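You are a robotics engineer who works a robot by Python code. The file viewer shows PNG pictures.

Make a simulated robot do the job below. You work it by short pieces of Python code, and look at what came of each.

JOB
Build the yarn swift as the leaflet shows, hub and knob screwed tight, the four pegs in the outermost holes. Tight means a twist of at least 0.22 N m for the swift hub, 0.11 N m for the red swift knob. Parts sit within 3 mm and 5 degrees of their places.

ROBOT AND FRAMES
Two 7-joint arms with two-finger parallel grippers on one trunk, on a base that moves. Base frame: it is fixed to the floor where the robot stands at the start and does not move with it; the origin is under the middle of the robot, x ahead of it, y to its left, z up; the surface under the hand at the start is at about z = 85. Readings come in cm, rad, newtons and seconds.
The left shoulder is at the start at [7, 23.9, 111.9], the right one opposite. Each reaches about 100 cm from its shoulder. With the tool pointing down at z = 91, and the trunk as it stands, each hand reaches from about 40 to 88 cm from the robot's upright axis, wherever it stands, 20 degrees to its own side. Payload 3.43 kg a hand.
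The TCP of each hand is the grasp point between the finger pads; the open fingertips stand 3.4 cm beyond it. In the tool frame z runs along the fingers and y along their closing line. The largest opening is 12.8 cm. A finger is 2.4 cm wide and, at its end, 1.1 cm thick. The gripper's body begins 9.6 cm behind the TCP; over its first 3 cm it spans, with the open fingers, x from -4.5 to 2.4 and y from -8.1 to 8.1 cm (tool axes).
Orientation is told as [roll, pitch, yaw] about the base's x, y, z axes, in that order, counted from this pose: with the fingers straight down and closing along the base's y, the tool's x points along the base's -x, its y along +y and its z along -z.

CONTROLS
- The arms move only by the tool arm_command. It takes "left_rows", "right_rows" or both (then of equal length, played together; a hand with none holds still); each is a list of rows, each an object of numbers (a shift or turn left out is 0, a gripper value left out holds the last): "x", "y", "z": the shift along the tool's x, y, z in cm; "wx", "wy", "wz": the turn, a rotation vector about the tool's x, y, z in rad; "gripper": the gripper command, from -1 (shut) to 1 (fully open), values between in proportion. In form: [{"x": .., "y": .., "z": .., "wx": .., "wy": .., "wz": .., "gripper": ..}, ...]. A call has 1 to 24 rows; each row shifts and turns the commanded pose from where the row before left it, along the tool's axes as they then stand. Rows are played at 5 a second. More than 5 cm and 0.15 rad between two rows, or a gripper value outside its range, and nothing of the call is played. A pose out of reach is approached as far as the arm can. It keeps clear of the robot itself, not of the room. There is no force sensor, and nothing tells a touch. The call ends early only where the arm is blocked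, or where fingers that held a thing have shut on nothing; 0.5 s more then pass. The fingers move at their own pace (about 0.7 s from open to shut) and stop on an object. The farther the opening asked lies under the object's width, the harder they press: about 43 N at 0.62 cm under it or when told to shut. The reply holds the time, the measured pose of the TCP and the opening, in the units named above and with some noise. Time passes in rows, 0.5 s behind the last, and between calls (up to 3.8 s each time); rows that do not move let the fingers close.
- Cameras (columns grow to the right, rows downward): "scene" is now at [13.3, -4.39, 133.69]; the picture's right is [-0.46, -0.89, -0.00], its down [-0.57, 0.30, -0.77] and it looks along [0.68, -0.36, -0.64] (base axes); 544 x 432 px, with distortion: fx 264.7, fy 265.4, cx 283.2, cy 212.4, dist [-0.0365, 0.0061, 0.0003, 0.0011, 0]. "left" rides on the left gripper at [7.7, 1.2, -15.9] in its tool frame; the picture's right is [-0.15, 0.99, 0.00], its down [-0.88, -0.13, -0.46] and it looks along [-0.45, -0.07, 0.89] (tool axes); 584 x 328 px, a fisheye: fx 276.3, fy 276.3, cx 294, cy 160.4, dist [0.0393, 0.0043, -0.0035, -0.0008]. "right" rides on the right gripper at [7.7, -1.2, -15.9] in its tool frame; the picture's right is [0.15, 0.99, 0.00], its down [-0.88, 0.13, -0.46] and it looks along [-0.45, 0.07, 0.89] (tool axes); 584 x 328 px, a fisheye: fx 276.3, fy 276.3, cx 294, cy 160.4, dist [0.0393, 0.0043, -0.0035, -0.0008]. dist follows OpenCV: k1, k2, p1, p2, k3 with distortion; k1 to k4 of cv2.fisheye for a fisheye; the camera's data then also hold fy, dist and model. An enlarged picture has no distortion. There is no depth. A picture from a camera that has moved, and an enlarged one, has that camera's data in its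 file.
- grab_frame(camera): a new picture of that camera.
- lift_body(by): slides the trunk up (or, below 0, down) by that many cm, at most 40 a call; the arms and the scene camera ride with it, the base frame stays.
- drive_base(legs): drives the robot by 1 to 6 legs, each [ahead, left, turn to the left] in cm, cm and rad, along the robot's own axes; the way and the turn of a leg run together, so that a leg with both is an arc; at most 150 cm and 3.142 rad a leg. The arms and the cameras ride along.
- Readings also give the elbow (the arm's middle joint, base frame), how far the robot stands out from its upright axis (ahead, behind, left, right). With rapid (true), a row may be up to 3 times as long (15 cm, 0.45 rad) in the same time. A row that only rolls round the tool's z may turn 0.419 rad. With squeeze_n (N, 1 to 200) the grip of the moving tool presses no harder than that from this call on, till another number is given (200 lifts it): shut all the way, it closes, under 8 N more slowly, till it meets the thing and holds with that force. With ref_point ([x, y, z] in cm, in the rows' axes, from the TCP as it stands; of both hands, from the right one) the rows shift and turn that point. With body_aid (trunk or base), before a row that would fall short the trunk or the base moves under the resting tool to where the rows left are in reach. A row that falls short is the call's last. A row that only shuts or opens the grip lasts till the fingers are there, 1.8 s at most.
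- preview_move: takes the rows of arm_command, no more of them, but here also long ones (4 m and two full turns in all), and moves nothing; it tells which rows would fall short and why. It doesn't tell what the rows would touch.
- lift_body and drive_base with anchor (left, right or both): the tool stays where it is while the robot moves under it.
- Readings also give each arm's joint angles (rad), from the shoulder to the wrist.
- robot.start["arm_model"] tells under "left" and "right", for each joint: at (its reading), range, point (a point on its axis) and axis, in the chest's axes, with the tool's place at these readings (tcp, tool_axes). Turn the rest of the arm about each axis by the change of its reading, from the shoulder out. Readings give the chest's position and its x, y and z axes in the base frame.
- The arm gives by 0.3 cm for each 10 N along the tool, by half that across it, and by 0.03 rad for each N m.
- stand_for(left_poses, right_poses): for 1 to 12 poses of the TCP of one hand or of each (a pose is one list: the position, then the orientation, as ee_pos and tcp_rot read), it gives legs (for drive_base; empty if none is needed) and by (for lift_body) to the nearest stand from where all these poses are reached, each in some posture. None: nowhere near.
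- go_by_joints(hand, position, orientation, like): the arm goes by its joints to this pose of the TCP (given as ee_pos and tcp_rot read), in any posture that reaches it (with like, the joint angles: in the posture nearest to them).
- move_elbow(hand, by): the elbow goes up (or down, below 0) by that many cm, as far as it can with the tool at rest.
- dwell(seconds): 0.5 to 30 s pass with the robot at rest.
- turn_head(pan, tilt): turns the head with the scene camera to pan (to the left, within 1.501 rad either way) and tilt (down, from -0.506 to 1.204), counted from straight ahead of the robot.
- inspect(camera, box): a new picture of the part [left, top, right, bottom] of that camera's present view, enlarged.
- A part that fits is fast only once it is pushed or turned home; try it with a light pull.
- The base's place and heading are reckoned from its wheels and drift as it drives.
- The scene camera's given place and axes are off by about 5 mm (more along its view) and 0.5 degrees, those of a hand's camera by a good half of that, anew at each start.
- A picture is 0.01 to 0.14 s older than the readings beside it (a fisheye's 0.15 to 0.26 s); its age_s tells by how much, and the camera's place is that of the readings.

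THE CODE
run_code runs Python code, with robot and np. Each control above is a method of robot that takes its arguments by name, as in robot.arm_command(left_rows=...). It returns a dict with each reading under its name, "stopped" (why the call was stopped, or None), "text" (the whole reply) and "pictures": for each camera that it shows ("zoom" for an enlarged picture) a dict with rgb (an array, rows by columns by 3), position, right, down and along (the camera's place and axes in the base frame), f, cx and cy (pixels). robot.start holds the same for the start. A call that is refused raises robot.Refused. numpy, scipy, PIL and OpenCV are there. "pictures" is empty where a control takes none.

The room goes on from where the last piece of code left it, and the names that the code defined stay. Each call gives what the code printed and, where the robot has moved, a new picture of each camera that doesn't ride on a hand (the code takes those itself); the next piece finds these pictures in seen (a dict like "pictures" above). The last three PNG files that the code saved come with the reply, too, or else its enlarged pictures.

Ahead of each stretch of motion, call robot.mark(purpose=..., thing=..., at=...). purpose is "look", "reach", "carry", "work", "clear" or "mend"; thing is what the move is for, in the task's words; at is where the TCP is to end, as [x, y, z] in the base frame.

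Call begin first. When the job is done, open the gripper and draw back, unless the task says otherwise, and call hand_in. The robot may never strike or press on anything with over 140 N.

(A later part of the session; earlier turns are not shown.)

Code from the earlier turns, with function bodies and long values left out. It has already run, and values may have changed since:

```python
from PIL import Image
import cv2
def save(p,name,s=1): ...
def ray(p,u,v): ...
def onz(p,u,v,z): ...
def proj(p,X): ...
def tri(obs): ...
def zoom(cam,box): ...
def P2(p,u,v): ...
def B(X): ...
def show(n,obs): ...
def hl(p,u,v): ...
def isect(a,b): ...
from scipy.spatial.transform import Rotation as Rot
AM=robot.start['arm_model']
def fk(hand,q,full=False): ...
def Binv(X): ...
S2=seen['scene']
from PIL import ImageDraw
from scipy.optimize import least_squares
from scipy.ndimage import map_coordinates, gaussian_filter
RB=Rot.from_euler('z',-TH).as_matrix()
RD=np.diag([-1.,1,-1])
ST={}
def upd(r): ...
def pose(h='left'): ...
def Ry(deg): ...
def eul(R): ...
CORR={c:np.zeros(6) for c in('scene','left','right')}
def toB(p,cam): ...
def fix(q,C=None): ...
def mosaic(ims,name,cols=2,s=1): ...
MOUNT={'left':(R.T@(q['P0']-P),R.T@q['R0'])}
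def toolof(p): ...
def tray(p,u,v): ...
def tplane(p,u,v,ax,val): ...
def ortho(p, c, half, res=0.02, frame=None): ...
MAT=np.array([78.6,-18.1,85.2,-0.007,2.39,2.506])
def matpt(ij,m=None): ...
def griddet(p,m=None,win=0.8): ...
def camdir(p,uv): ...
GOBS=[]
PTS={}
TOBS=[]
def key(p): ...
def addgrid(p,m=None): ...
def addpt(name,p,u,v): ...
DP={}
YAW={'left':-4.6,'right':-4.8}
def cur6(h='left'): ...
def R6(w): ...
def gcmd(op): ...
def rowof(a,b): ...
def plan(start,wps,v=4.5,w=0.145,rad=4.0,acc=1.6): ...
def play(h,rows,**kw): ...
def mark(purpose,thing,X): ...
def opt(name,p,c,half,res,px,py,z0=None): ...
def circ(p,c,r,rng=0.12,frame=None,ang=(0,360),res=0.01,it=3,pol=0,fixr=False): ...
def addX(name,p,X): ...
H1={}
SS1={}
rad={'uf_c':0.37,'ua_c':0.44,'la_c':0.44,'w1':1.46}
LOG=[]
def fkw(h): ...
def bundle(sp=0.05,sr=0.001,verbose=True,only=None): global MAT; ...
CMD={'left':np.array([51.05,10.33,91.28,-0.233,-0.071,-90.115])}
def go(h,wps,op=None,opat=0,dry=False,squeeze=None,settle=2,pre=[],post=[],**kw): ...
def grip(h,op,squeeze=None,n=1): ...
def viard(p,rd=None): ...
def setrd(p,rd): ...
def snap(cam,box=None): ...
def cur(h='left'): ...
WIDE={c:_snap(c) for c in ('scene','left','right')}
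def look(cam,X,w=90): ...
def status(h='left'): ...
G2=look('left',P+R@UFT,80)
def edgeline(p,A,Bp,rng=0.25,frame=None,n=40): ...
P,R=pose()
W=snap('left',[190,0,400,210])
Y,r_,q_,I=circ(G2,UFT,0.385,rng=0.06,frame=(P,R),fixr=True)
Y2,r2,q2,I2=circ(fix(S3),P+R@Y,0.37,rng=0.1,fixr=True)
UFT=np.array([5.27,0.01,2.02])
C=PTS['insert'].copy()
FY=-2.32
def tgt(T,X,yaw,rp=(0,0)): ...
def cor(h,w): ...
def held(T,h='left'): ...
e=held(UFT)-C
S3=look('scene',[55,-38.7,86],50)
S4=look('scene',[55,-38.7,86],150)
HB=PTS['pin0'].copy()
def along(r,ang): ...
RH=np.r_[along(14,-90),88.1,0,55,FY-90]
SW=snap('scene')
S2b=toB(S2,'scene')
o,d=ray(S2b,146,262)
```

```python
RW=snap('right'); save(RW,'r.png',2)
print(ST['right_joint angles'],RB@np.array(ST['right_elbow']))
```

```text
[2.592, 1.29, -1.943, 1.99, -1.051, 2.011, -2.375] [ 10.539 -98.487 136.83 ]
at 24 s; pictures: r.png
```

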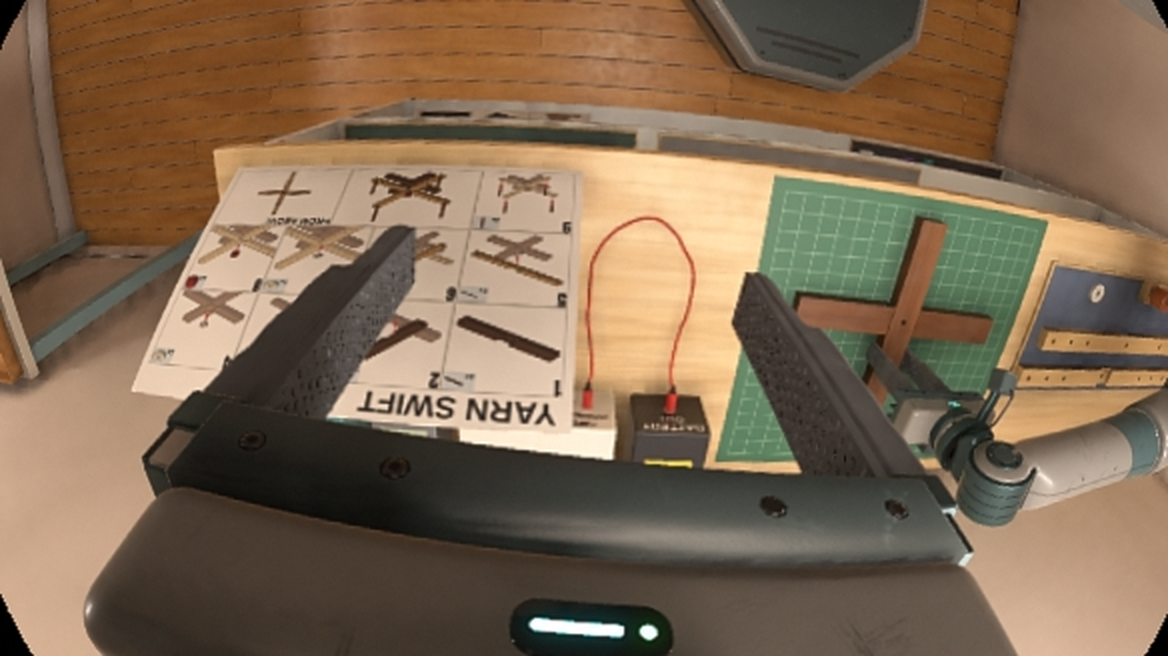

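```python
TL,e1=tri([(S2b,146,262),P2(RW,570,432)]); BL,e2=tri([(S2b,214,353),P2(RW,583,171)]); print(TL,e1,BL,e2)
print([addgrid(snap('right',b)) for b in ([365,80,465,180],[350,150,450,250],[440,90,540,190])])
FR1=snap('right',[150,90,250,190]); FR2=snap('right',[340,110,440,210]); mosaic([FR1,FR2],'z1.png',2,1.5)
def segd(a,b,c,d):
    t=np.linspace(0,1,30)[:,None]; return np.linalg.norm((a+(b-a)*t)[:,None]-(c+(d-c)*t)[None],axis=2).min()
def shoulder(h):
    A=np.array(ST['chest axes']).T; return RB@(np.array(ST['chest position'])+A@np.array(AM[h]['point'][1]))
def elbow(h,w,sw):
    S=shoulder(h); Wc=w[:3]+R6(w)@np.array([0,0,-23.6]); d=np.linalg.norm(Wc-S); u=(Wc-S)/d; al=(43**2-33.8**2+d*d)/(2*d); r=np.sqrt(max(43**2-al*al,0))
    o=np.cross([0,0,1],u); o/=np.linalg.norm(o); up=np.cross(u,o); o=o if h=='left' else -o
    return S+u*al+r*(o*np.cos(np.radians(sw))+up*np.sin(np.radians(sw))),Wc
RH=np.r_[along(14,-90),88.35,0,48,FY-90]
Q=go('right',[RH+[-2,-2,10,0,-6,6],RH+[0,0,3,0,0,0]],dry=True)
for q in list(Q[::2])+[RH]:
    print(np.round(q,1),[round(segd(*elbow('right',q,s),TL,BL),1) for s in(-40,-20,0,20)],np.round(elbow('right',q,0)[1],1))
```

```text
[ 55.173 -82.41  111.039] [0.11, 0.11] [ 40.73  -82.37   84.166] [0.26, 0.26]
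[1, 7, 0]
16 every row is in reach
[ 35.8 -82.2 128.9   0.1   0.1  -4.8] [np.float64(40.4), np.float64(44.9), np.float64(45.7), np.float64(45.7)] [ 35.9 -82.2 152.5]
[ 36.9 -80.4 126.9   0.1   2.9 -10.2] [np.float64(37.1), np.float64(41.9), np.float64(43.0), np.float64(43.0)] [ 38.1 -80.6 150.5]
[ 39.7 -75.8 121.8   0.    9.8 -23.7] [np.float64(29.6), np.float64(34.5), np.float64(36.3), np.float64(36.3)] [ 43.4 -77.4 145.1]
[ 42.7 -71.  116.5   0.   17.1 -37.8] [np.float64(23.2), np.float64(27.5), np.float64(29.6), np.float64(29.8)] [ 48.1 -75.3 139.1]
[ 45.6 -66.2 111.2   0.   24.3 -51.9] [np.float64(18.0), np.float64(21.1), np.float64(23.2), np.float64(23.6)] [ 51.6 -73.9 132.7]
[ 48.5 -61.5 106.    0.   31.6 -66. ] [np.float64(13.8), np.float64(15.5), np.float64(17.2), np.float64(17.9)] [ 53.5 -72.8 126.1]
[ 51.4 -56.7 100.7   0.   38.8 -80.1] [np.float64(11.3), np.float64(11.6), np.float64(12.4), np.float64(13.4)] [ 53.9 -71.3 119. ]
[ 53.9 -53.4  94.1   0.   45.7 -90. ] [np.float64(10.2), np.float64(9.6), np.float64(9.7), np.float64(10.0)] [ 53.9 -70.3 110.5]
[ 54.7 -52.6  91.4   0.   48.  -92.3] [np.float64(9.8), np.float64(9.0), np.float64(8.8), np.float64(9.2)] [ 54.  -70.1 107.1]
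[ 54.7 -52.6  88.4   0.   48.  -92.3] [np.float64(9.5), np.float64(8.5), np.float64(8.2), np.float64(8.4)] [ 54.  -70.1 104.1]
at 24 s; pictures: scene, z1.png
```

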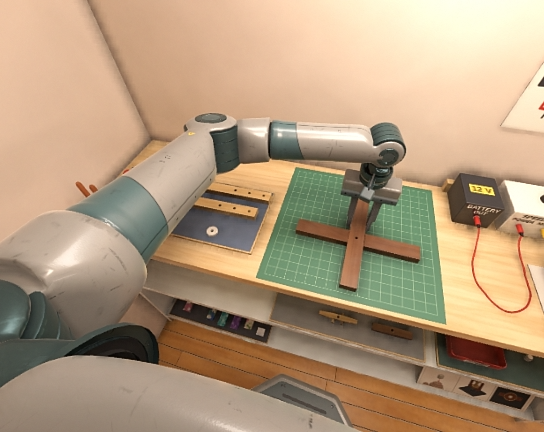

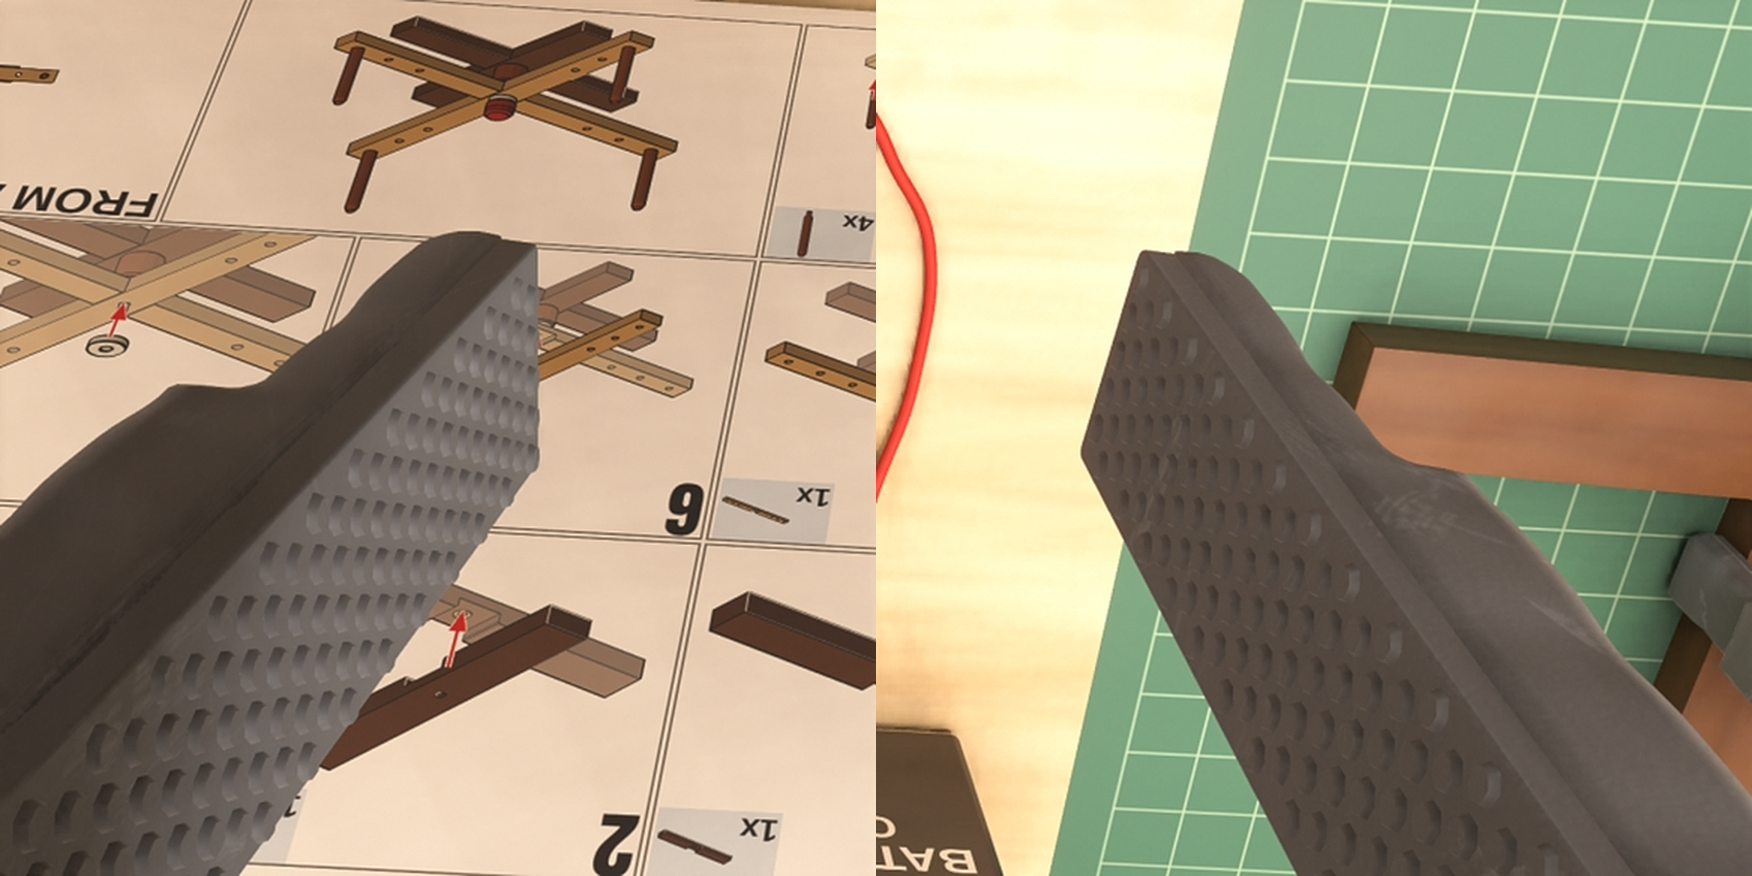

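```python
for p,u,v,X in [(FR1,537,243,[1.18,-6.39,3.4]),(FR1,538,466,[-1.18,-6.39,3.4]),(FR2,1141-876,250,[1.18,6.39,3.4]),(FR2,1080-876,455,[-1.18,6.39,3.4])]:
    TOBS.append(('right',np.array(X),camdir(p,[u/1.5-.17,v/1.5-.17])))
def go2(L,Rr,settle=2):
    # each: dict(wps, op, opat, pre, delay, kw)
    rows={}
    for h,d in(('left',L),('right',Rr)):
        r,Q=plan(CMD[h],d['wps'],**d.get('kw',{}))
        if 'op' in d: r[min(d.get('opat',0),len(r)-1)]['gripper']=gcmd(d['op'])
        rows[h]=d.get('pre',[])+[{'x':0.0}]*d.get('delay',0)+r+d.get('post',[])
    n=max(len(r) for r in rows.values()); extra=n<=24<n+settle
    if not extra: n+=settle
    for h in rows: rows[h]+=[{'x':0.0}]*(n-len(rows[h]))
    for ch in np.array_split(np.arange(n),int(np.ceil(n/24))):
        r=upd(robot.arm_command(left_rows=[rows['left'][i] for i in ch],right_rows=[rows['right'][i] for i in ch]))
        if r['stopped']:
            print(r['text'])
            for h in rows: CMD[h]=cur6(h)
            raise RuntimeError('stopped')
    if extra: upd(robot.dwell(seconds=0.5))
    for h,d in(('left',L),('right',Rr)):
        CMD[h]=np.array(d['wps'][-1],float); YAW[h]=CMD[h][5]; c=status(h); print(' ',n,'rows; meas-cmd',c-CMD[h])
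c0=CMD['left'].copy()
mark('clear','cross foot',[c0[0],c0[1],93])
go('left',[[c0[0],c0[1],92,0,0,FY]],pre=[{'gripper':gcmd(5.2)}],settle=0)
RH=np.r_[along(13,-90),88.55,0,40,FY-90]
mark('reach','swift hub',[HB[0],HB[1],91.5])
go2(dict(wps=[[59,-33,97,0,0,5],[HB[0],HB[1]-3,99.5,0,0,73],[HB[0],HB[1],94.8,0,0,75]],kw=dict(rad=[4,4])),
    dict(wps=[RH+[-2,-2,10,0,-5,6],RH+[0,0,3,0,0,0]],op=6.0,opat=5,delay=1))
print([addgrid(snap('right',b)) for b in ([110,0,240,130],[340,0,470,130],[120,100,250,230],[350,100,480,230])])
mosaic([snap('left'),snap('right')],'z1.png',1,2)
```

```text
left t 25.8 pose [ 60.498 -38.965  92.2    -0.115   0.115  -2.349] open 5.21 
  q [1.347, 0.248, -1.485, 1.567, 1.353, -1.595, 1.353] elbow [ 51.   -6.1 115.8] chest [-12.59, -30.94, 124.78] 
  5 rows; meas-cmd [-0.15  -0.055  0.2   -0.115  0.115 -0.029]
left t 30.3 pose [46.67  15.016 94.84   0.229  0.286 74.828] open 5.21 
  q [1.203, 1.527, -1.37, 2.077, 1.48, -1.429, 1.944] elbow [ 17.6  32.2 123.8] chest [-12.34, -30.59, 124.82] 
  18 rows; meas-cmd [ 0.128  0.115  0.04   0.229  0.286 -0.172]
right t 30.3 pose [ 54.47  -51.548  91.63   -0.229  40.107 -92.418] open 6.05 
  q [1.688, 0.801, -2.164, 1.861, -0.93, 0.555, -1.082] elbow [ 34.5 -89.1 126.5] chest [-12.34, -30.59, 124.82] 
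  18 rows; meas-cmd [-0.259  0.068  0.08  -0.229  0.107 -0.098]
[7, 2, 10, 5]
at 30 s; pictures: scene, z1.png
```

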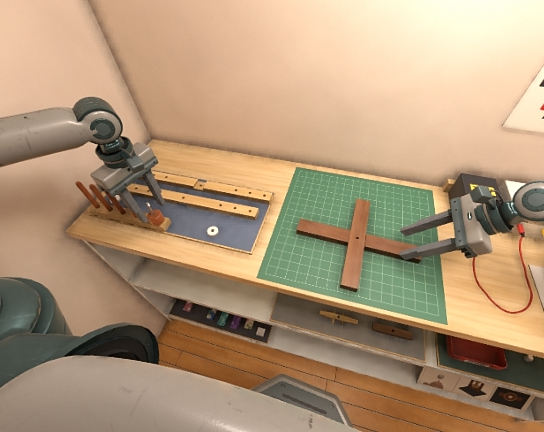

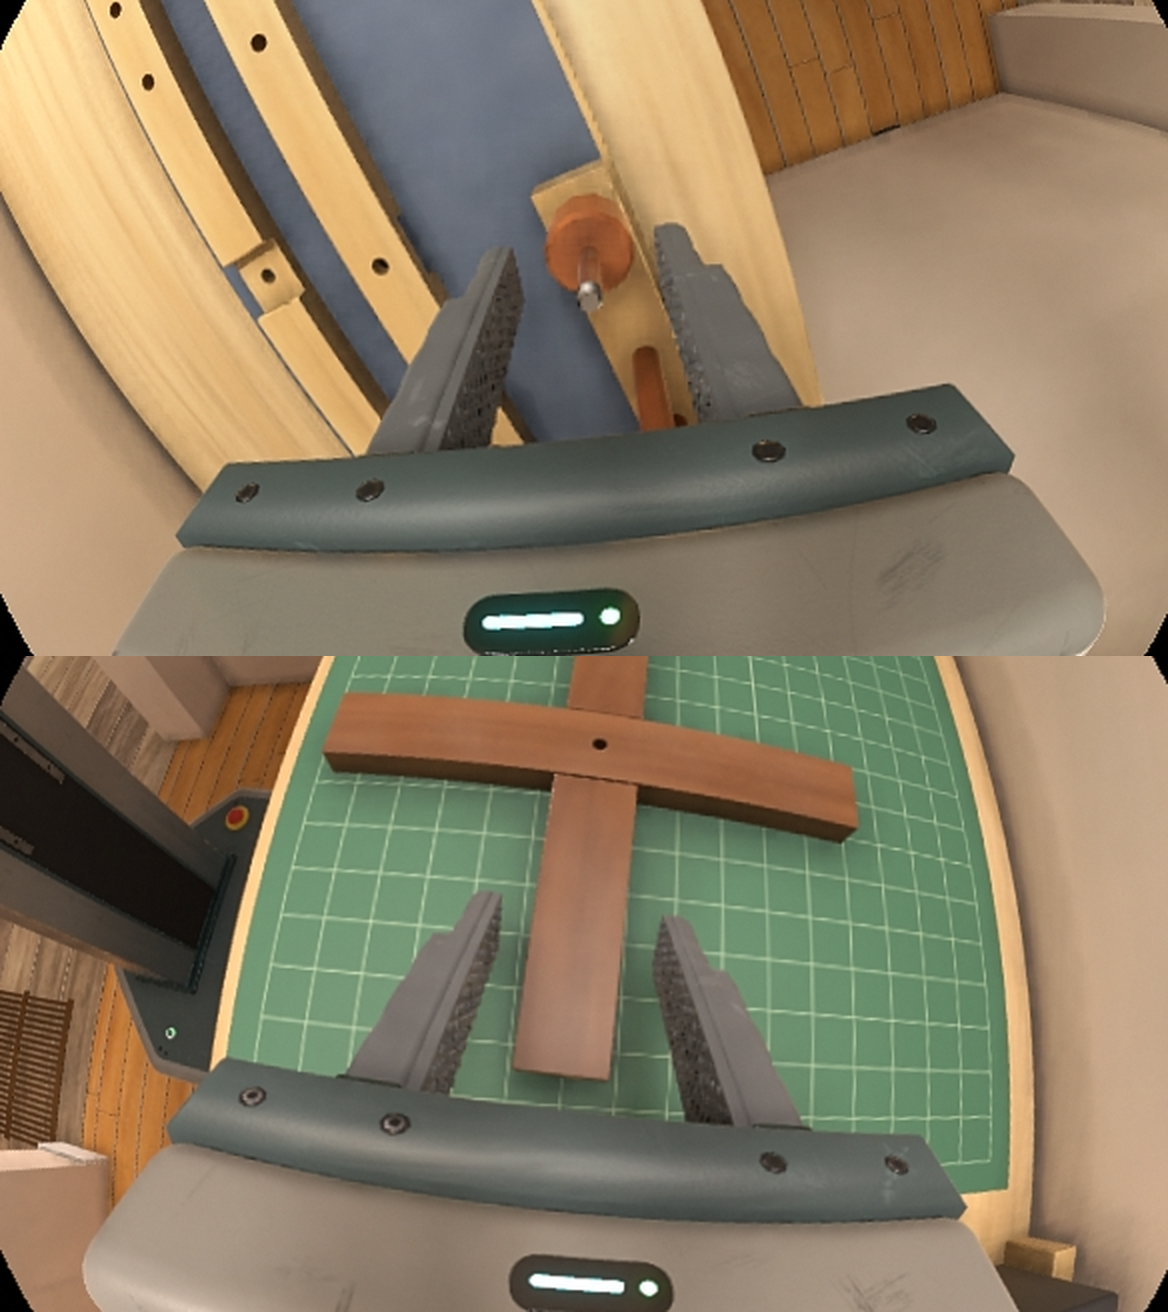

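```python
def griddet(p,m=None,win=0.8):
    m=MAT if m is None else m
    res=0.025;half=23;c=matpt([8,8],m)[0]
    im=ortho(p,c,half,res).astype(np.float32); g=im[...,0]+im[...,2]; g=g-cv2.GaussianBlur(g,(0,0),8)
    n=24; t=np.arange(-n,n+1)*res; ln=np.exp(-t**2/(2*0.05**2)); T=np.maximum(ln[:,None],ln[None]).astype(np.float32); T=T-cv2.GaussianBlur(T,(0,0),8)
    Cc=cv2.matchTemplate(g,T,cv2.TM_CCOEFF_NORMED); out=[];w=int(win/res)
    for i in range(1,16):
        for j in range(1,16):
            X=matpt([i,j],m)[0]; r0=int((c[0]+half-X[0])/res)-n; c0=int((c[1]+half-X[1])/res)-n
            sub=Cc[r0-w:r0+w+1,c0-w:c0+w+1]; k=np.unravel_index(np.argmax(sub),sub.shape)
            if sub[k]<0.82 or min(k)==0 or max(k)==2*w: continue
            rr=r0-w+k[0];cc=c0-w+k[1]; pt=im[rr:rr+2*n+1,cc:cc+2*n+1]
            if pt[...,1].min()<20: continue
            dr=0.5*(Cc[rr-1,cc]-Cc[rr+1,cc])/(Cc[rr-1,cc]-2*Cc[rr,cc]+Cc[rr+1,cc]); dc=0.5*(Cc[rr,cc-1]-Cc[rr,cc+1])/(Cc[rr,cc-1]-2*Cc[rr,cc]+Cc[rr,cc+1])
            Y=[c[0]+half-(rr+dr+n)*res,c[1]+half-(cc+dc+n)*res,c[2]]
            out.append([i,j,*proj(p,Y)[0]])
    return np.array(out).reshape(-1,4)
old=[o[0] for o in GOBS if o[0]['cam']=='right']; GOBS[:]=[o for o in GOBS if o[0]['cam']!='right']
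print([addgrid(p) for p in old+[FR2]])
H4={};ims=[];rad['pin0']=0.295
for n in ['ua_c','la_c','pin0']:
    p=look('left',PTS[n],80); H4[n]=p; Y,r_,q_,I=circ(p,PTS[n],rad[n],rng=0.25); print(n,Y-PTS[n],r_,q_); ims.append(I.resize((400,400)))
R4=look('right',[C[0],C[1],86.68],80); Y,r_,q_,I=circ(R4,[C[0],C[1],86.68],0.38,rng=0.3); print(Y,r_,q_); ims.append(I.resize((400,400)))
mosaic(ims,'z1.png',4)
save(look('left',[HB[0],HB[1],92],80),'z2.png',1.5)
```

```text
[1, 7, 8, 2, 11, 5, 2]
ua_c [-0.023  0.093  0.   ] 0.438 1.0
la_c [-0.032  0.105  0.   ] 0.439 1.0
pin0 [0.001 0.085 0.   ] 0.303 0.67
[ 55.124 -38.73   86.68 ] 0.376 0.29
at 30 s; pictures: z1.png, z2.png
```

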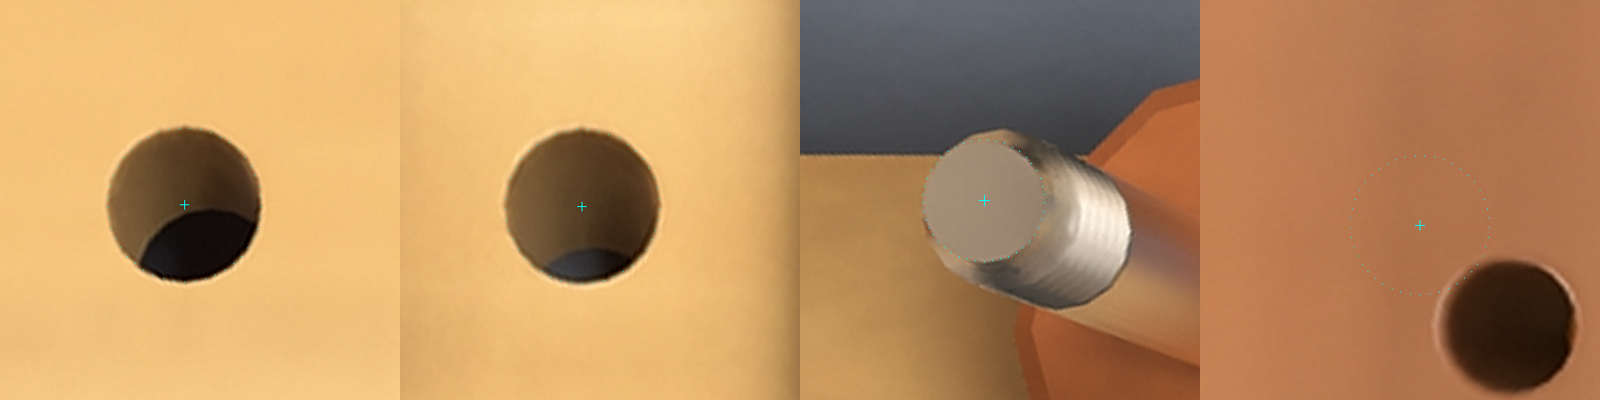

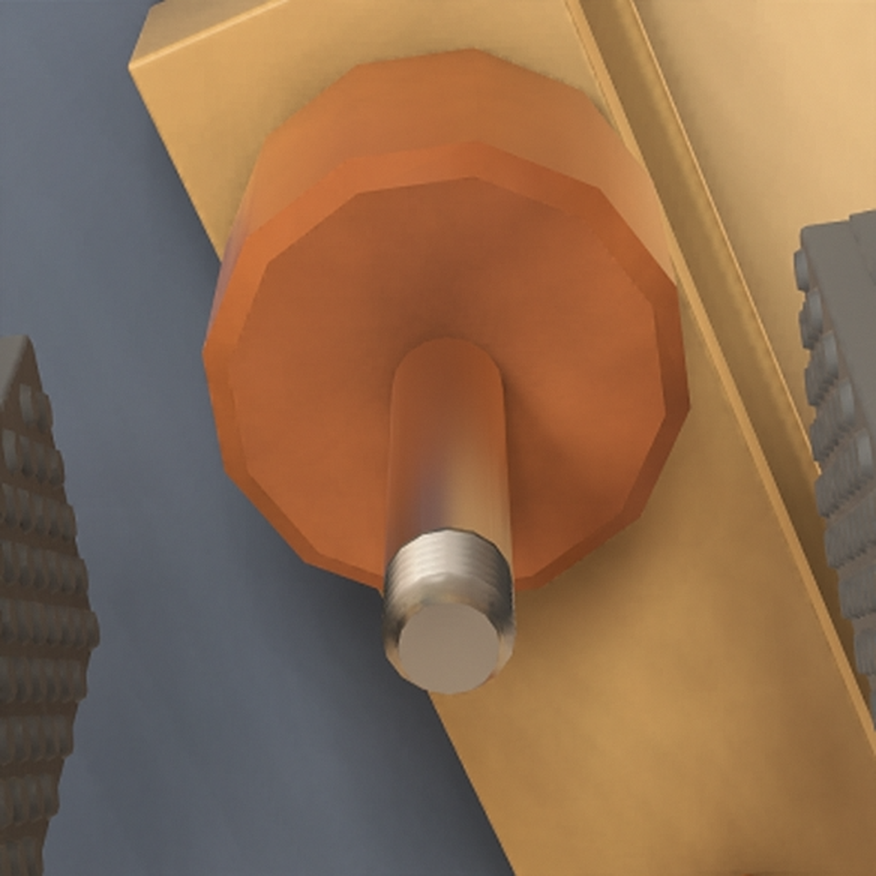

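```python
GOBS[:]=[o for o in GOBS if o[0]['cam']!='right']
for n in ['ua_c','la_c','pin0']: addX(n,H4[n],circ(H4[n],PTS[n],rad[n],rng=0.25)[0])
m=MAT+[-0.68,-0.6,0,0,0,0]
print([addgrid(p,m) for p in old[2:]])
print([addgrid(snap('scene',b)) for b in ([255,160,375,256],[250,220,370,316],[340,230,460,326])])
bundle(sp=0.04,sr=0.001,verbose=False)
print([addgrid(fix(p)) for p in old[:2]+[FR2]])
bundle(sp=0.04,sr=0.001)
for k,v in DP.items(): print(k[0],np.array(k[1:]),v[:3],np.degrees(v[3:]))
Y,r_,q_,I=circ(fix(R4),[C[0],C[1],PTS['insert'][2]+1],0.38,rng=0.3); print(Y,r_,q_)
P,R=pose('right'); W=snap('right',[210,50,380,220]); zt=PTS['insert'][2]+1
for s in(-2,2):
    A=np.r_[along(4,-90),zt]+[s,0,0];Bq=np.r_[along(15,-90),zt]+[s,0,0]; a,b,q_=edgeline(W,A,Bq,0.4); print(a-A,b-Bq,q_,R.T@(a-P),R.T@(b-P))
```

```text
[13, 45, 11, 33]
[78, 39, 35]
[37, 11, 27]
grid left 17 0.66; grid left 19 0.6;  T 1.9 T 1.5 T 1.9 T 3.9 T 4.5 T 4.5 T 6.0 T 6.8
MAT [ 78.918 -18.003  84.738  -0.004   2.411   2.53 ] [0.058 0.037 0.085 0.001 0.002 0.002]
scene [-0.752  0.282  0.4  ] [-0.076 -0.396  0.717] sd [0.072 0.064 0.084]
left [-0.016  0.165 -0.02 ] [-0.194  0.006 -0.359] sd [0.028 0.042 0.079]
right [ 0.475 -0.191 -0.439] [0.13  0.047 0.16 ] sd [0.045 0.038 0.085]
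insert [ 55.209 -38.676  85.704] [0.053 0.047 0.127]
la_c [62.949 10.295 86.483] [0.062 0.036 0.112]
lf_fr [ 56.559 -54.699  86.691] [0.055 0.053 0.132]
pin0 [46.521 14.934 94.992] [0.032 0.032 0.093]
rack [48.198 12.443 87.548] [0.043 0.042 0.124]
rackb [48.209 12.48  85.553] [0.049 0.045 0.129]
ua_c [56.246 12.44  87.368] [0.039 0.032 0.109]
uf_c [51.242 15.667 87.53 ] [0.033 0.037 0.129]
w1 [48.035 -0.564 86.318] [0.053 0.067 0.127]
left [ 60.9  -45.04 135.85] [0.008 0.01  0.004] [-0.007 -0.002 -0.005]
scene [ 13.29 -31.84 145.08] [ 0.003  0.001 -0.003] [0.001 0.003 0.001]
left [ 52.1   17.15 112.13] [0.128 0.138 0.202] [ 0.153 -0.097 -0.03 ]
scene [ 13.14 -31.48 145.19] [ 0.006 -0.    -0.007] [-0.001 -0.005  0.005]
left [ 52.23  18.07 107.23] [-0.016 -0.011 -0.008] [ 0.003 -0.007 -0.001]
left [ 52.27  17.03 112.05] [0.072 0.035 0.092] [ 0.288 -0.108 -0.009]
left [ 52.33  18.1  107.22] [ 0.017 -0.014  0.021] [ 0.009  0.005 -0.009]
left [ 52.5   18.06 105.45] [-0.004 -0.001  0.006] [ 0.    -0.006 -0.003]
left [ 60.93 -45.04 135.75] [ 0.004  0.016 -0.017] [ 0.009 -0.041  0.017]
left [ 52.69 -37.24 108.  ] [-0.044  0.001 -0.005] [-0.031  0.045 -0.027]
scene [ 13.29 -31.76 145.13] [-0.004  0.003 -0.001] [ 0.001 -0.001 -0.   ]
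left [ 43.58   7.96 110.78] [ 0.016 -0.024 -0.015] [ 0.02  -0.005  0.006]
right [ 53.15 -55.85 108.76] [ 0.072 -0.023  0.019] [0.019 0.004 0.013]
scene [ 13.24 -31.38 145.08] [-0.008 -0.002  0.012] [-0.002 -0.001  0.001]
right [ 28.1  -82.76 144.81] [ 0.026 -0.027 -0.03 ] [ 0.02   0.063 -0.001]
[ 55.078 -38.635  86.704] 0.368 0.98
[-0.145  0.006  0.   ] [-0.099  0.004  0.   ] 0.8 [ 3.601 -1.86   9.482] [-4.812 -1.823  2.395]
[-0.161  0.007  0.   ] [-0.198  0.008  0.   ] 0.72 [3.73  2.121 9.575] [-4.683  2.075  2.488]
at 30 s; pictures: 188_zoom.png, 189_zoom.png, 190_zoom.png
```

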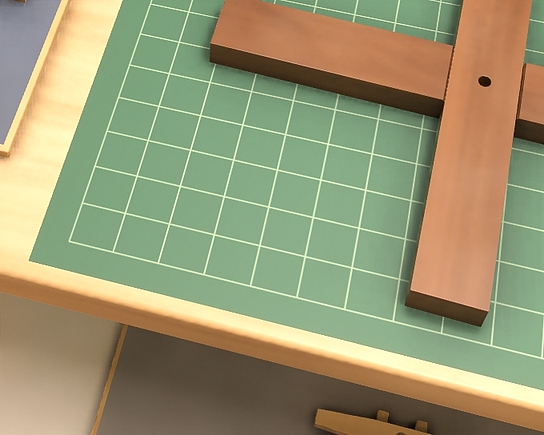

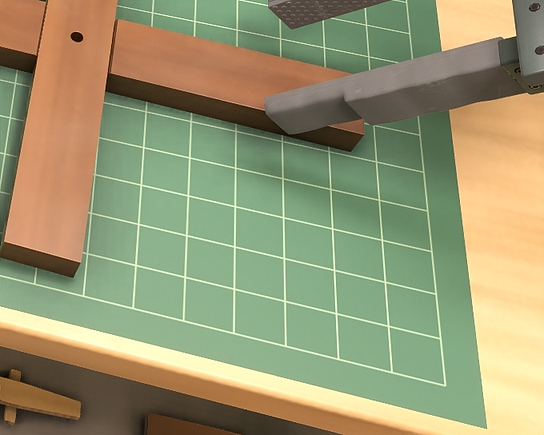

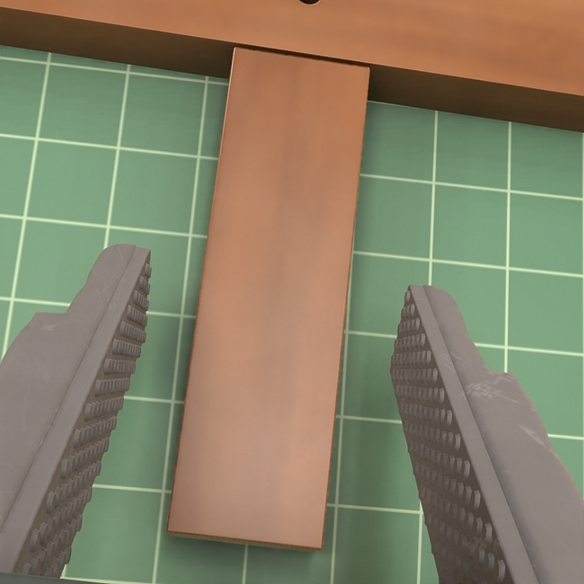

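```python
def give(h='left',S=None):
    S=S or ST; P,T=fk(h,S[h+'_joint angles']); A=np.array(S['chest axes']).T
    F=np.array(S['chest position'])+A@P; R=Rot.from_euler('xyz',S[h+'_tcp_rot']).as_matrix()@RD
    return np.r_[RB@(np.array(S[h+'_ee_pos'])-F),np.degrees(RB@Rot.from_matrix(R@(A@T).T).as_rotvec())]
for l in LOG[-8:]: print(l[0],l[-1]['time_s'],give(l[0],l[-1]))
def status(h='left'):
    c=cur6(h); LOG.append((h,c,dict(ST)))
    print(h,'t',ST['time_s'],'pose',c,'open',ST[h+'_opening'],'give',np.round(give(h),2),'\n  q',ST[h+'_joint angles'],'elbow',np.round(RB@np.array(ST[h+'_elbow']),1),'chest',ST['chest position'],ST['stopped'] or '')
    return c
fy=(tplane(W,151,249,2,3.4)[1]+tplane(W,409,286,2,3.4)[1])/2; print('finger mid',fy)
def fmid(h):
    t,M=MOUNT[h]; c=CORR[h]; o=t+M@c[:3]; Rm=M@Rot.from_rotvec(c[3:]).as_matrix(); E=[]
    for cc,X,d in TOBS:
        if cc==h: dd=Rm@d[0]; E.append(o+dd*(3.4-o[2])/dd[2])
    return np.array(E)
print(fmid('left'),fmid('left').mean(0),fmid('right').mean(0))
def corp(h,w):
    w=np.array(w,float); w[:3]+=(CMD[h]-cur6(h))[:3]; return w
HB=circ(fix(H4['pin0']),PTS['pin0'],0.3,rng=0.15)[0]; print(HB)
wl=corp('left',[HB[0],HB[1],91.45,0,0,75])
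wr=CMD['right']+[0.13-fy,0,-3.05,0,0,0]
go2(dict(wps=[wl],kw=dict(v=1.2)),dict(wps=[wr],kw=dict(v=1.2)))
P,R=pose(); p=look('left',HB,80); Y,r_,q_,I=circ(p,HB,0.3,rng=0.15); print('pin',R.T@(Y-P),r_,q_, Y-P)
mosaic([snap('left',[220,90,370,240]),snap('right',[210,50,380,220])],'z1.png',2,1.4)
```

```text
left 15.1 [ 0.286 -0.101  0.009  0.152  0.178  0.011]
left 16.9 [ 0.279 -0.165 -0.019  0.117  0.192 -0.183]
left 21.5 [ 0.396 -0.152 -0.416  0.122  0.204 -0.08 ]
left 22.4 [ 0.416 -0.206 -0.394  0.153  0.226 -0.024]
left 24.1 [ 0.23  -0.23  -0.225  0.187  0.193 -0.131]
left 25.8 [ 0.345 -0.339 -0.166  0.15   0.219 -0.202]
left 30.3 [ 0.219 -0.17  -0.137  0.296  0.353  0.014]
right 30.3 [ 0.181 -0.392 -0.547  0.085  0.287 -0.119]
finger mid 0.11032091286469736
[[ 1.207 -6.432  3.4  ]
 [-1.183 -6.436  3.4  ]
 [ 1.206  6.429  3.4  ]
 [-1.091  6.416  3.4  ]] [ 0.035 -0.006  3.4  ] [0.076 0.1   3.4  ]
[46.552 14.958 94.992]
left t 31.5 pose [46.345 14.986 91.42   0.172  0.458 74.771] open 5.21 give [ 0.16 -0.11  0.09  0.06  0.25 -0.02] 
  q [1.141, 1.513, -1.408, 2.061, 1.426, -1.346, 1.951] elbow [ 18.1  32.1 122.9] chest [-12.41, -30.66, 124.83] 
  6 rows; meas-cmd [-0.078  0.144  0.01   0.172  0.458 -0.229]
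right t 31.5 pose [ 54.632 -51.522  88.76   -0.286  40.164 -92.418] open 6.05 give [ 0.19 -0.14 -0.17  0.17  0.28 -0.02] 
  q [1.627, 0.782, -2.171, 1.817, -0.92, 0.524, -1.136] elbow [ 35.  -88.4 124.8] chest [-12.41, -30.66, 124.83] 
  6 rows; meas-cmd [-0.115  0.094  0.26  -0.286  0.164 -0.098]
pin [ 0.02  -0.065 -3.573] 0.299 0.88 [ 0.076 -0.011  3.572]
at 32 s; pictures: scene, z1.png
```

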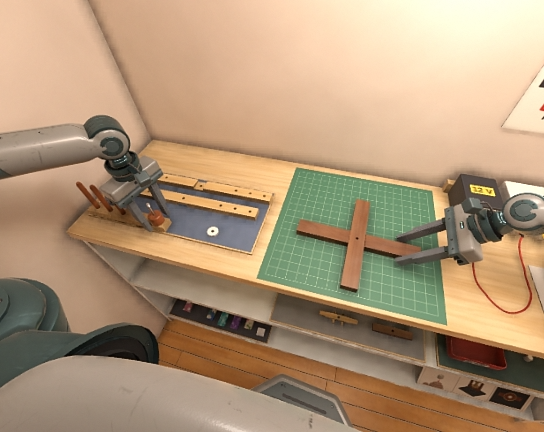

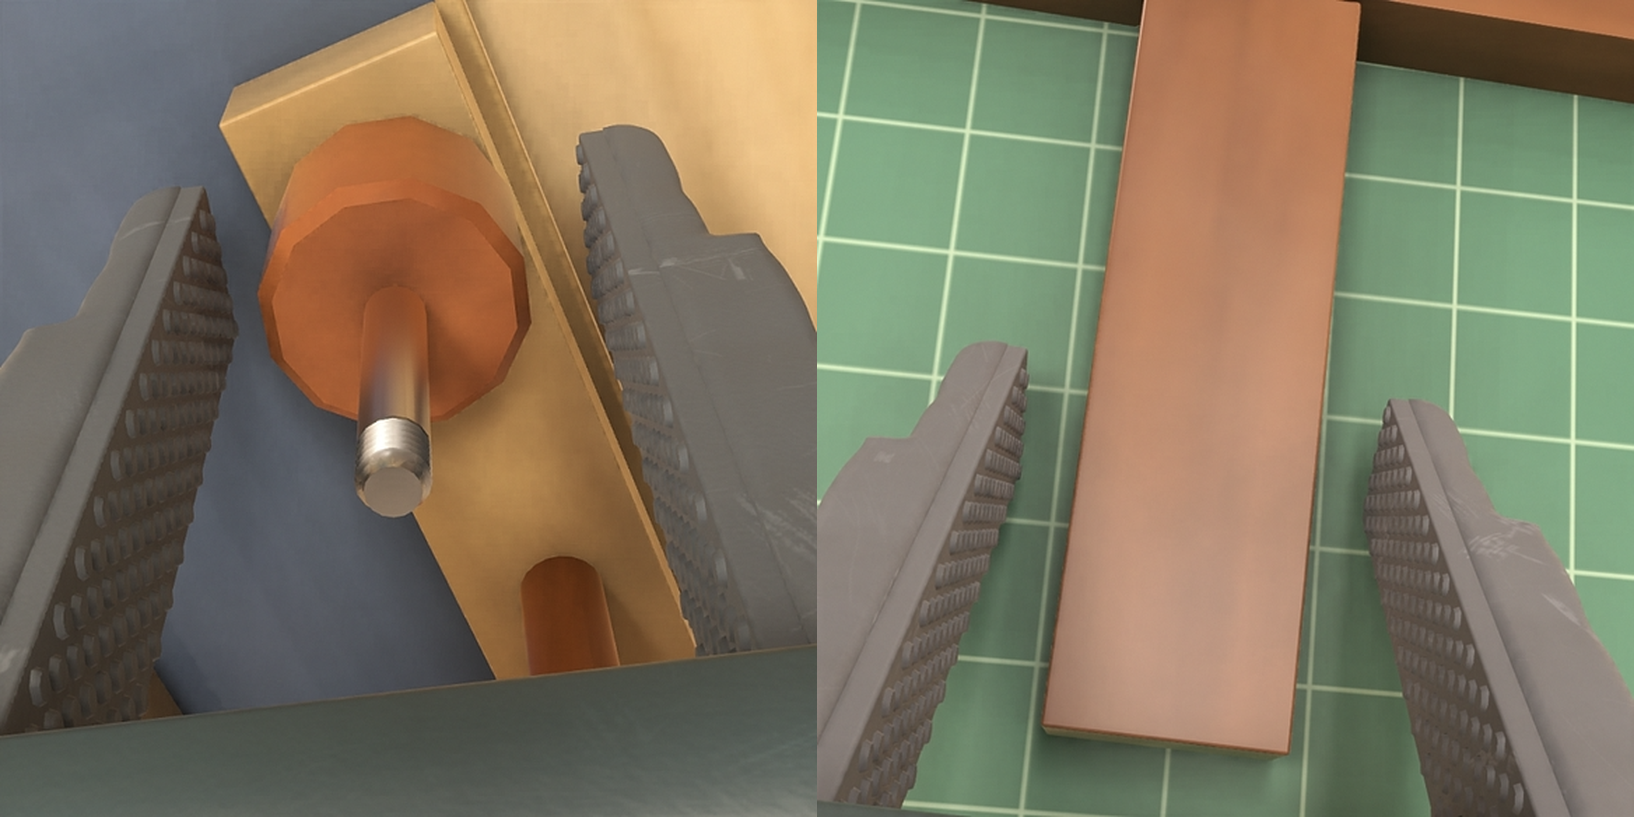

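```python
w=CMD['left']+[0.08,0,0,0,0,0]; r0=rowof(CMD['left'],w); r0['gripper']=-1
upd(robot.arm_command(left_rows=[r0]+[{'x':0.0}]*5,right_rows=[{'gripper':-1}]+[{'x':0.0}]*5,squeeze_n=30)); CMD['left']=w
status('left');status('right')
def hubpose(show=None,zp=-3.57):
    P,R=pose(); p=look('left',held([0,0,-1.2]),80); Y,r_,q_,I=circ(p,[0,0,zp],0.3,rng=0.15,frame=(P,R))
    return p,Y,r_,q_,I
p,Y,r_,q_,I=hubpose(); print(Y,r_,q_); HG0=p
mosaic([I,ortho(p,[0,0,0.87],2.2,0.01,pose())],'z1.png')
ZF=PTS['insert'][2]+1
S5=look('scene',[C[0],C[1],ZF],50); Ys,r_,q_,I=circ(S5,[C[0],C[1],ZF],0.37,rng=0.3); print('scene hole',Ys,r_,q_)
R5=look('right',[C[0],C[1],ZF],80); Yr,r_,q_,I=circ(R5,[C[0],C[1],ZF],0.37,rng=0.3); print('right hole',Yr,r_,q_)
mosaic([S5,R5],'z2.png')
```

```text
left t 33.7 pose [46.391 15.006 91.37  -0.172  0.344 74.771] open 3.38 give [ 0.14 -0.09  0.04  0.12  0.29  0.03] 
  q [1.14, 1.515, -1.408, 2.063, 1.422, -1.339, 1.951] elbow [ 18.1  32.1 122.9] chest [-12.43, -30.66, 124.83] 
right t 33.7 pose [ 54.678 -51.502  88.72   -0.286  40.164 -92.418] open 3.95 give [ 0.21 -0.08 -0.11  0.14  0.14  0.04] 
  q [1.623, 0.782, -2.168, 1.813, -0.918, 0.527, -1.138] elbow [ 34.9 -88.3 124.7] chest [-12.43, -30.66, 124.83] 
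[-0.118 -0.033 -3.57 ] 0.304 0.86
scene hole [ 55.136 -38.642  86.704] 0.369 0.98
right hole [ 55.257 -38.412  86.704] 0.369 0.8
at 34 s; pictures: scene, z1.png, z2.png
```

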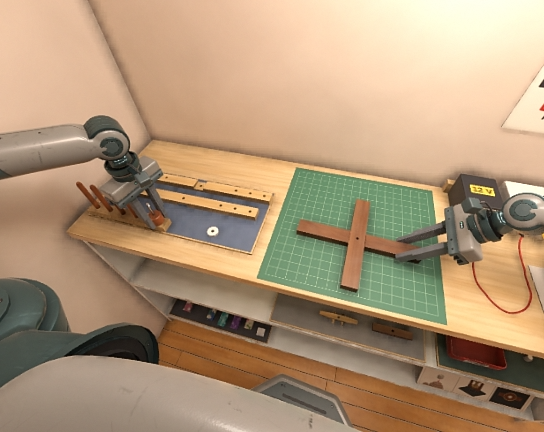

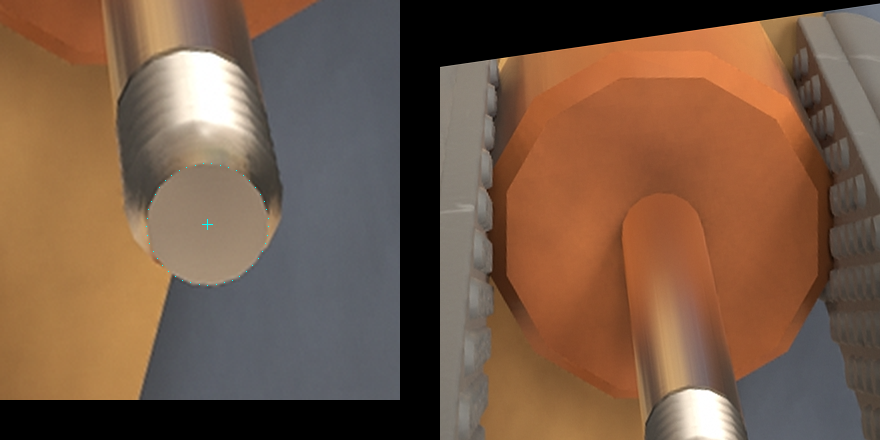

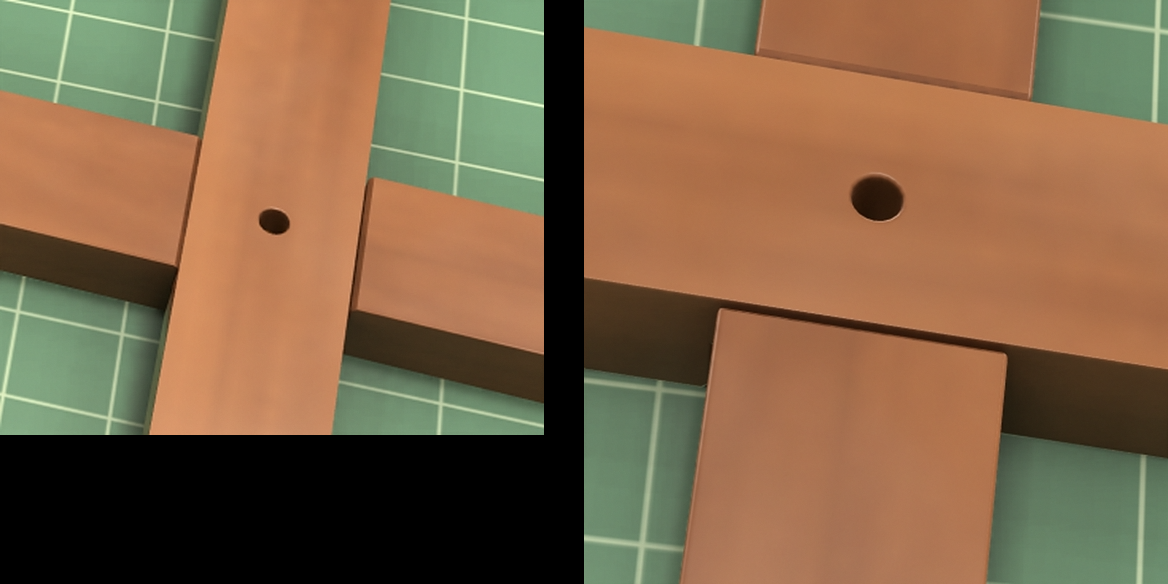

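```python
REG={}
def fix(q,C_=None):
    c=CORR[q['cam']]+REG.get(key(q),0)
    q['position']=q['P0']+q['R0']@c[:3]; R=q['R0']@Rot.from_rotvec(c[3:]).as_matrix()
    q['right'],q['down'],q['along']=R.T; return q
def toolof(p):
    t,M=MOUNT[p['cam']]; c=CORR[p['cam']]; t2=t+M@c[:3]; M2=M@Rot.from_rotvec(c[3:]).as_matrix()
    R=np.array([p['right'],p['down'],p['along']]).T@M2.T; return p['position']-R@t2,R
BOX={'scene':([255,160,375,256],[345,170,465,266],[250,220,370,316],[340,230,460,326]),'left':([110,0,240,130],[230,0,360,130],[340,0,470,130],[120,100,250,230],[350,90,480,220])}; BOX['right']=BOX['left']
def reg(cam,extra=[],keep=False):
    obs=[]
    for b in BOX[cam]:
        p=snap(cam,b); d=griddet(p)
        if len(d):
            obs.append((matpt(d[:,:2]),camdir(p,d[:,2:])))
            if keep: GOBS.append((p,d[:,:2],obs[-1][1]))
    X=np.vstack([o[0] for o in obs]);D=np.vstack([o[1] for o in obs])
    def res(x):
        c=CORR[cam]+x; v=(X-p['P0']-p['R0']@c[:3])@(p['R0']@Rot.from_rotvec(c[3:]).as_matrix())
        return np.r_[(v/np.linalg.norm(v,axis=1)[:,None]-D).ravel()/0.0006,x/np.array([.15]*3+[.002]*3)]
    s=least_squares(res,np.zeros(6),loss='soft_l1',x_scale=[.1]*3+[.002]*3); REG[key(p)]=s.x; fix(p)
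    msg=f'reg {cam} n={len(X)} rms={np.sqrt(np.mean(s.fun[:-6]**2)*3)*0.6:.2f}'
    if cam!='scene':
        P,R=toolof(p); print(msg,'tool',P,eul(R),'vis-rd',P-pose(cam)[0]); return P,R
    print(msg,s.x[:3])
def ifkey(cam): return key(snap(cam,[0,0,60,60]))
reg('scene'); reg('right',keep=True)
Ys=circ(fix(S5),[C[0],C[1],ZF],0.37,rng=0.3)[0]; Yr=circ(fix(R5),[C[0],C[1],ZF],0.37,rng=0.3)[0]; print(Ys,Yr)
C=(Ys+Yr)/2
HT=np.array([-0.13,-0.02,5.8])
w=tgt(HT,[C[0],C[1],ZF+1.0],84); c0=CMD['left'].copy()
mark('carry','swift hub',w+[0,0,-2.5,0,0,0])
go('left',[c0+[0,0,5,0,0,0],w+[0,3,3.5,0,0,0],w],rad=[2,3],v=[2.5,4.5,3])
PL,RL=reg('left',keep=True); reg('right')
R6_=look('right',[C[0],C[1],ZF+1],70)
p,Y,r_,q_,I=hubpose(zp=-3.62); HG1=p
mosaic([R6_,snap('left',[200,60,400,260])],'z1.png',2,1.5)
```

```text
reg scene n=210 rms=0.17 [-0.027  0.003  0.004]
reg right n=94 rms=0.46 tool [ 54.601 -51.639  88.618] [ -0.325  40.15  -92.408] vis-rd [-0.078 -0.137 -0.102]
[ 55.134 -38.641  86.704] [ 55.162 -38.641  86.704]
left t 38.3 pose [ 54.972 -38.702  93.69   -0.115   0.115  83.595] open 3.38 give [ 0.28 -0.23 -0.09  0.26  0.16 -0.03] 
  q [1.326, 0.272, -1.45, 1.766, 1.344, -1.662, 3.012] elbow [ 50.7  -4.8 114.8] chest [-12.41, -30.87, 124.67] 
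  19 rows; meas-cmd [-0.143  0.067  0.186 -0.115  0.115 -0.405]
reg left n=68 rms=0.47 tool [ 54.967 -38.84   93.541] [-0.098  0.197 83.513] vis-rd [-0.005 -0.139 -0.149]
reg right n=91 rms=0.46 tool [ 54.555 -51.79   88.615] [ -0.293  40.06  -92.434] vis-rd [-0.117 -0.046 -0.035]
at 38 s; pictures: scene, z1.png
```

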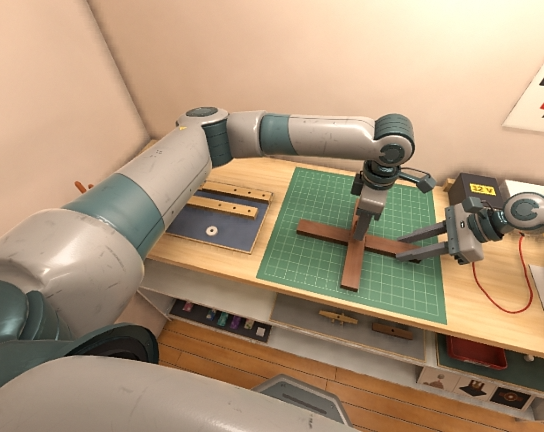

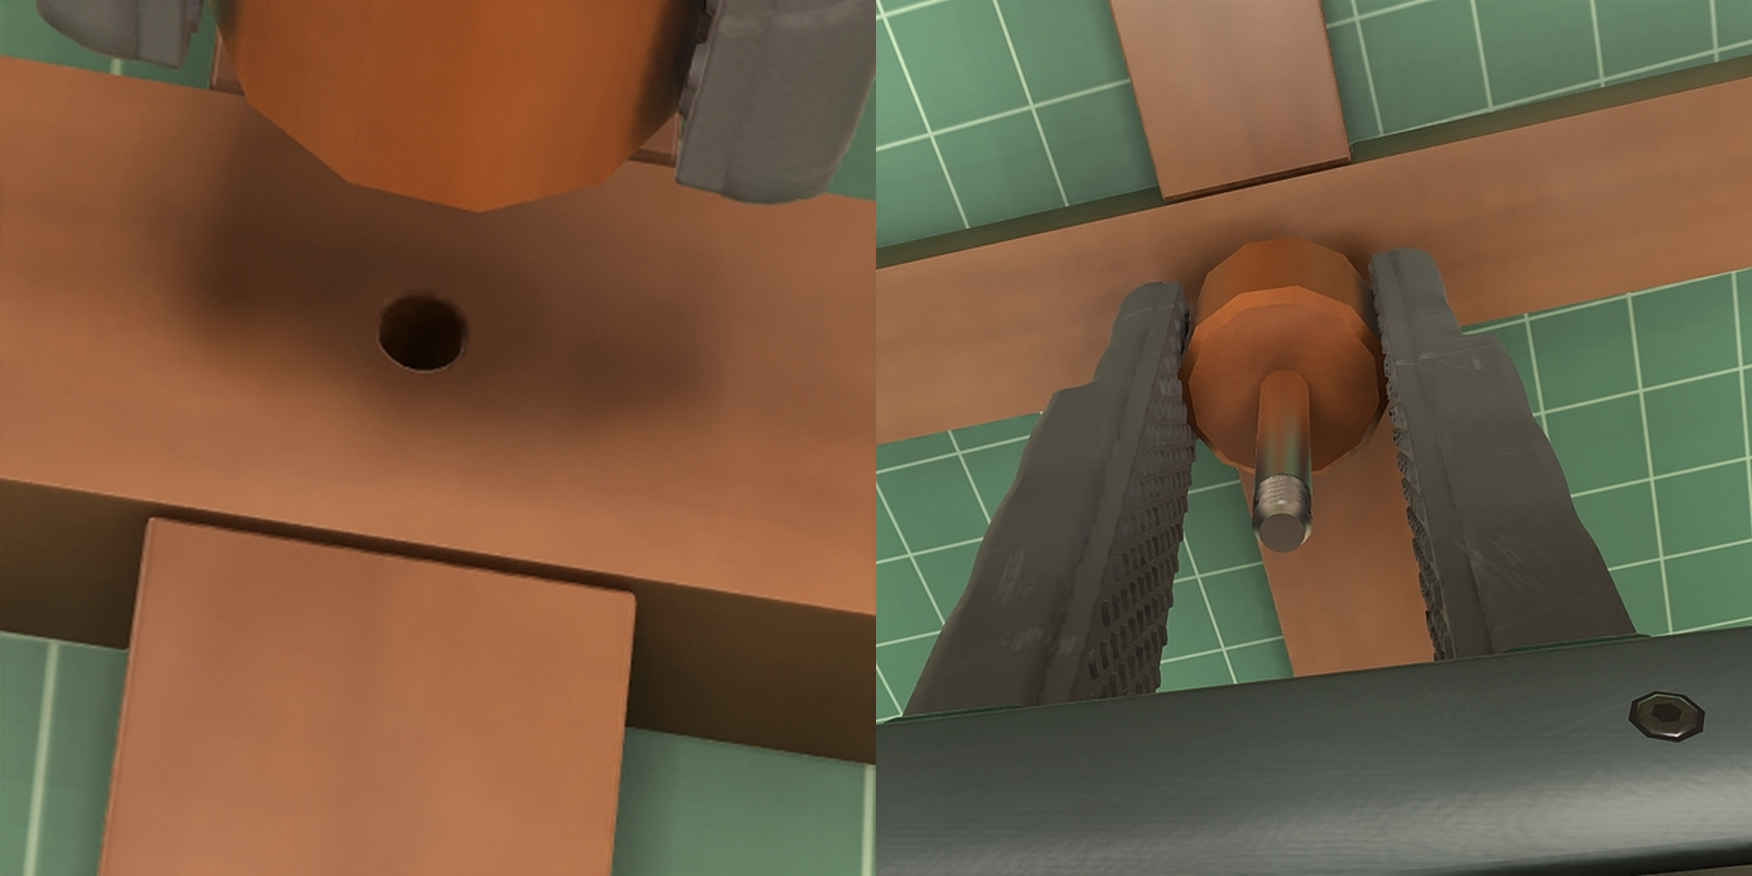

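```python
Yr,r_,q_,I=circ(R6_,[C[0],C[1],ZF],0.37,rng=0.3,fixr=True); print('hole',Yr,r_,q_); C=Yr.copy()
print('pin tool',Y,'world',PL+RL@Y,'bottom',PL+RL@[-0.13,-0.02,3.82])
cb=PL+RL@[-0.13,-0.02,3.82]
Lb=look('left',cb,80); Rb=look('right',cb,90)
def poly(im,c,half,res,cen,r,n,ph,col=(0,255,255)):
    I=Image.fromarray(im) if isinstance(im,np.ndarray) else im; d=ImageDraw.Draw(I)
    for k in range(n):
        t=np.radians(ph+360*k/n); x=(c[1]+half-cen[1]-r*np.sin(t))/res; y=(c[0]+half-cen[0]-r*np.cos(t))/res; d.ellipse([x-1.5,y-1.5,x+1.5,y+1.5],fill=col)
    return I
mosaic([poly(ortho(p,cb,2.3,0.006),cb,2.3,0.006,cb,1.8,12,83.5+15) for p in (Lb,Rb)],'z1.png')
```

```text
hole [ 55.175 -38.803  86.704] 0.37 0.48
pin tool [ 0.138 -0.022 -3.62 ] world [ 54.969 -38.966  97.162] bottom [ 55.007 -38.727  89.721]
at 38 s; pictures: z1.png
```

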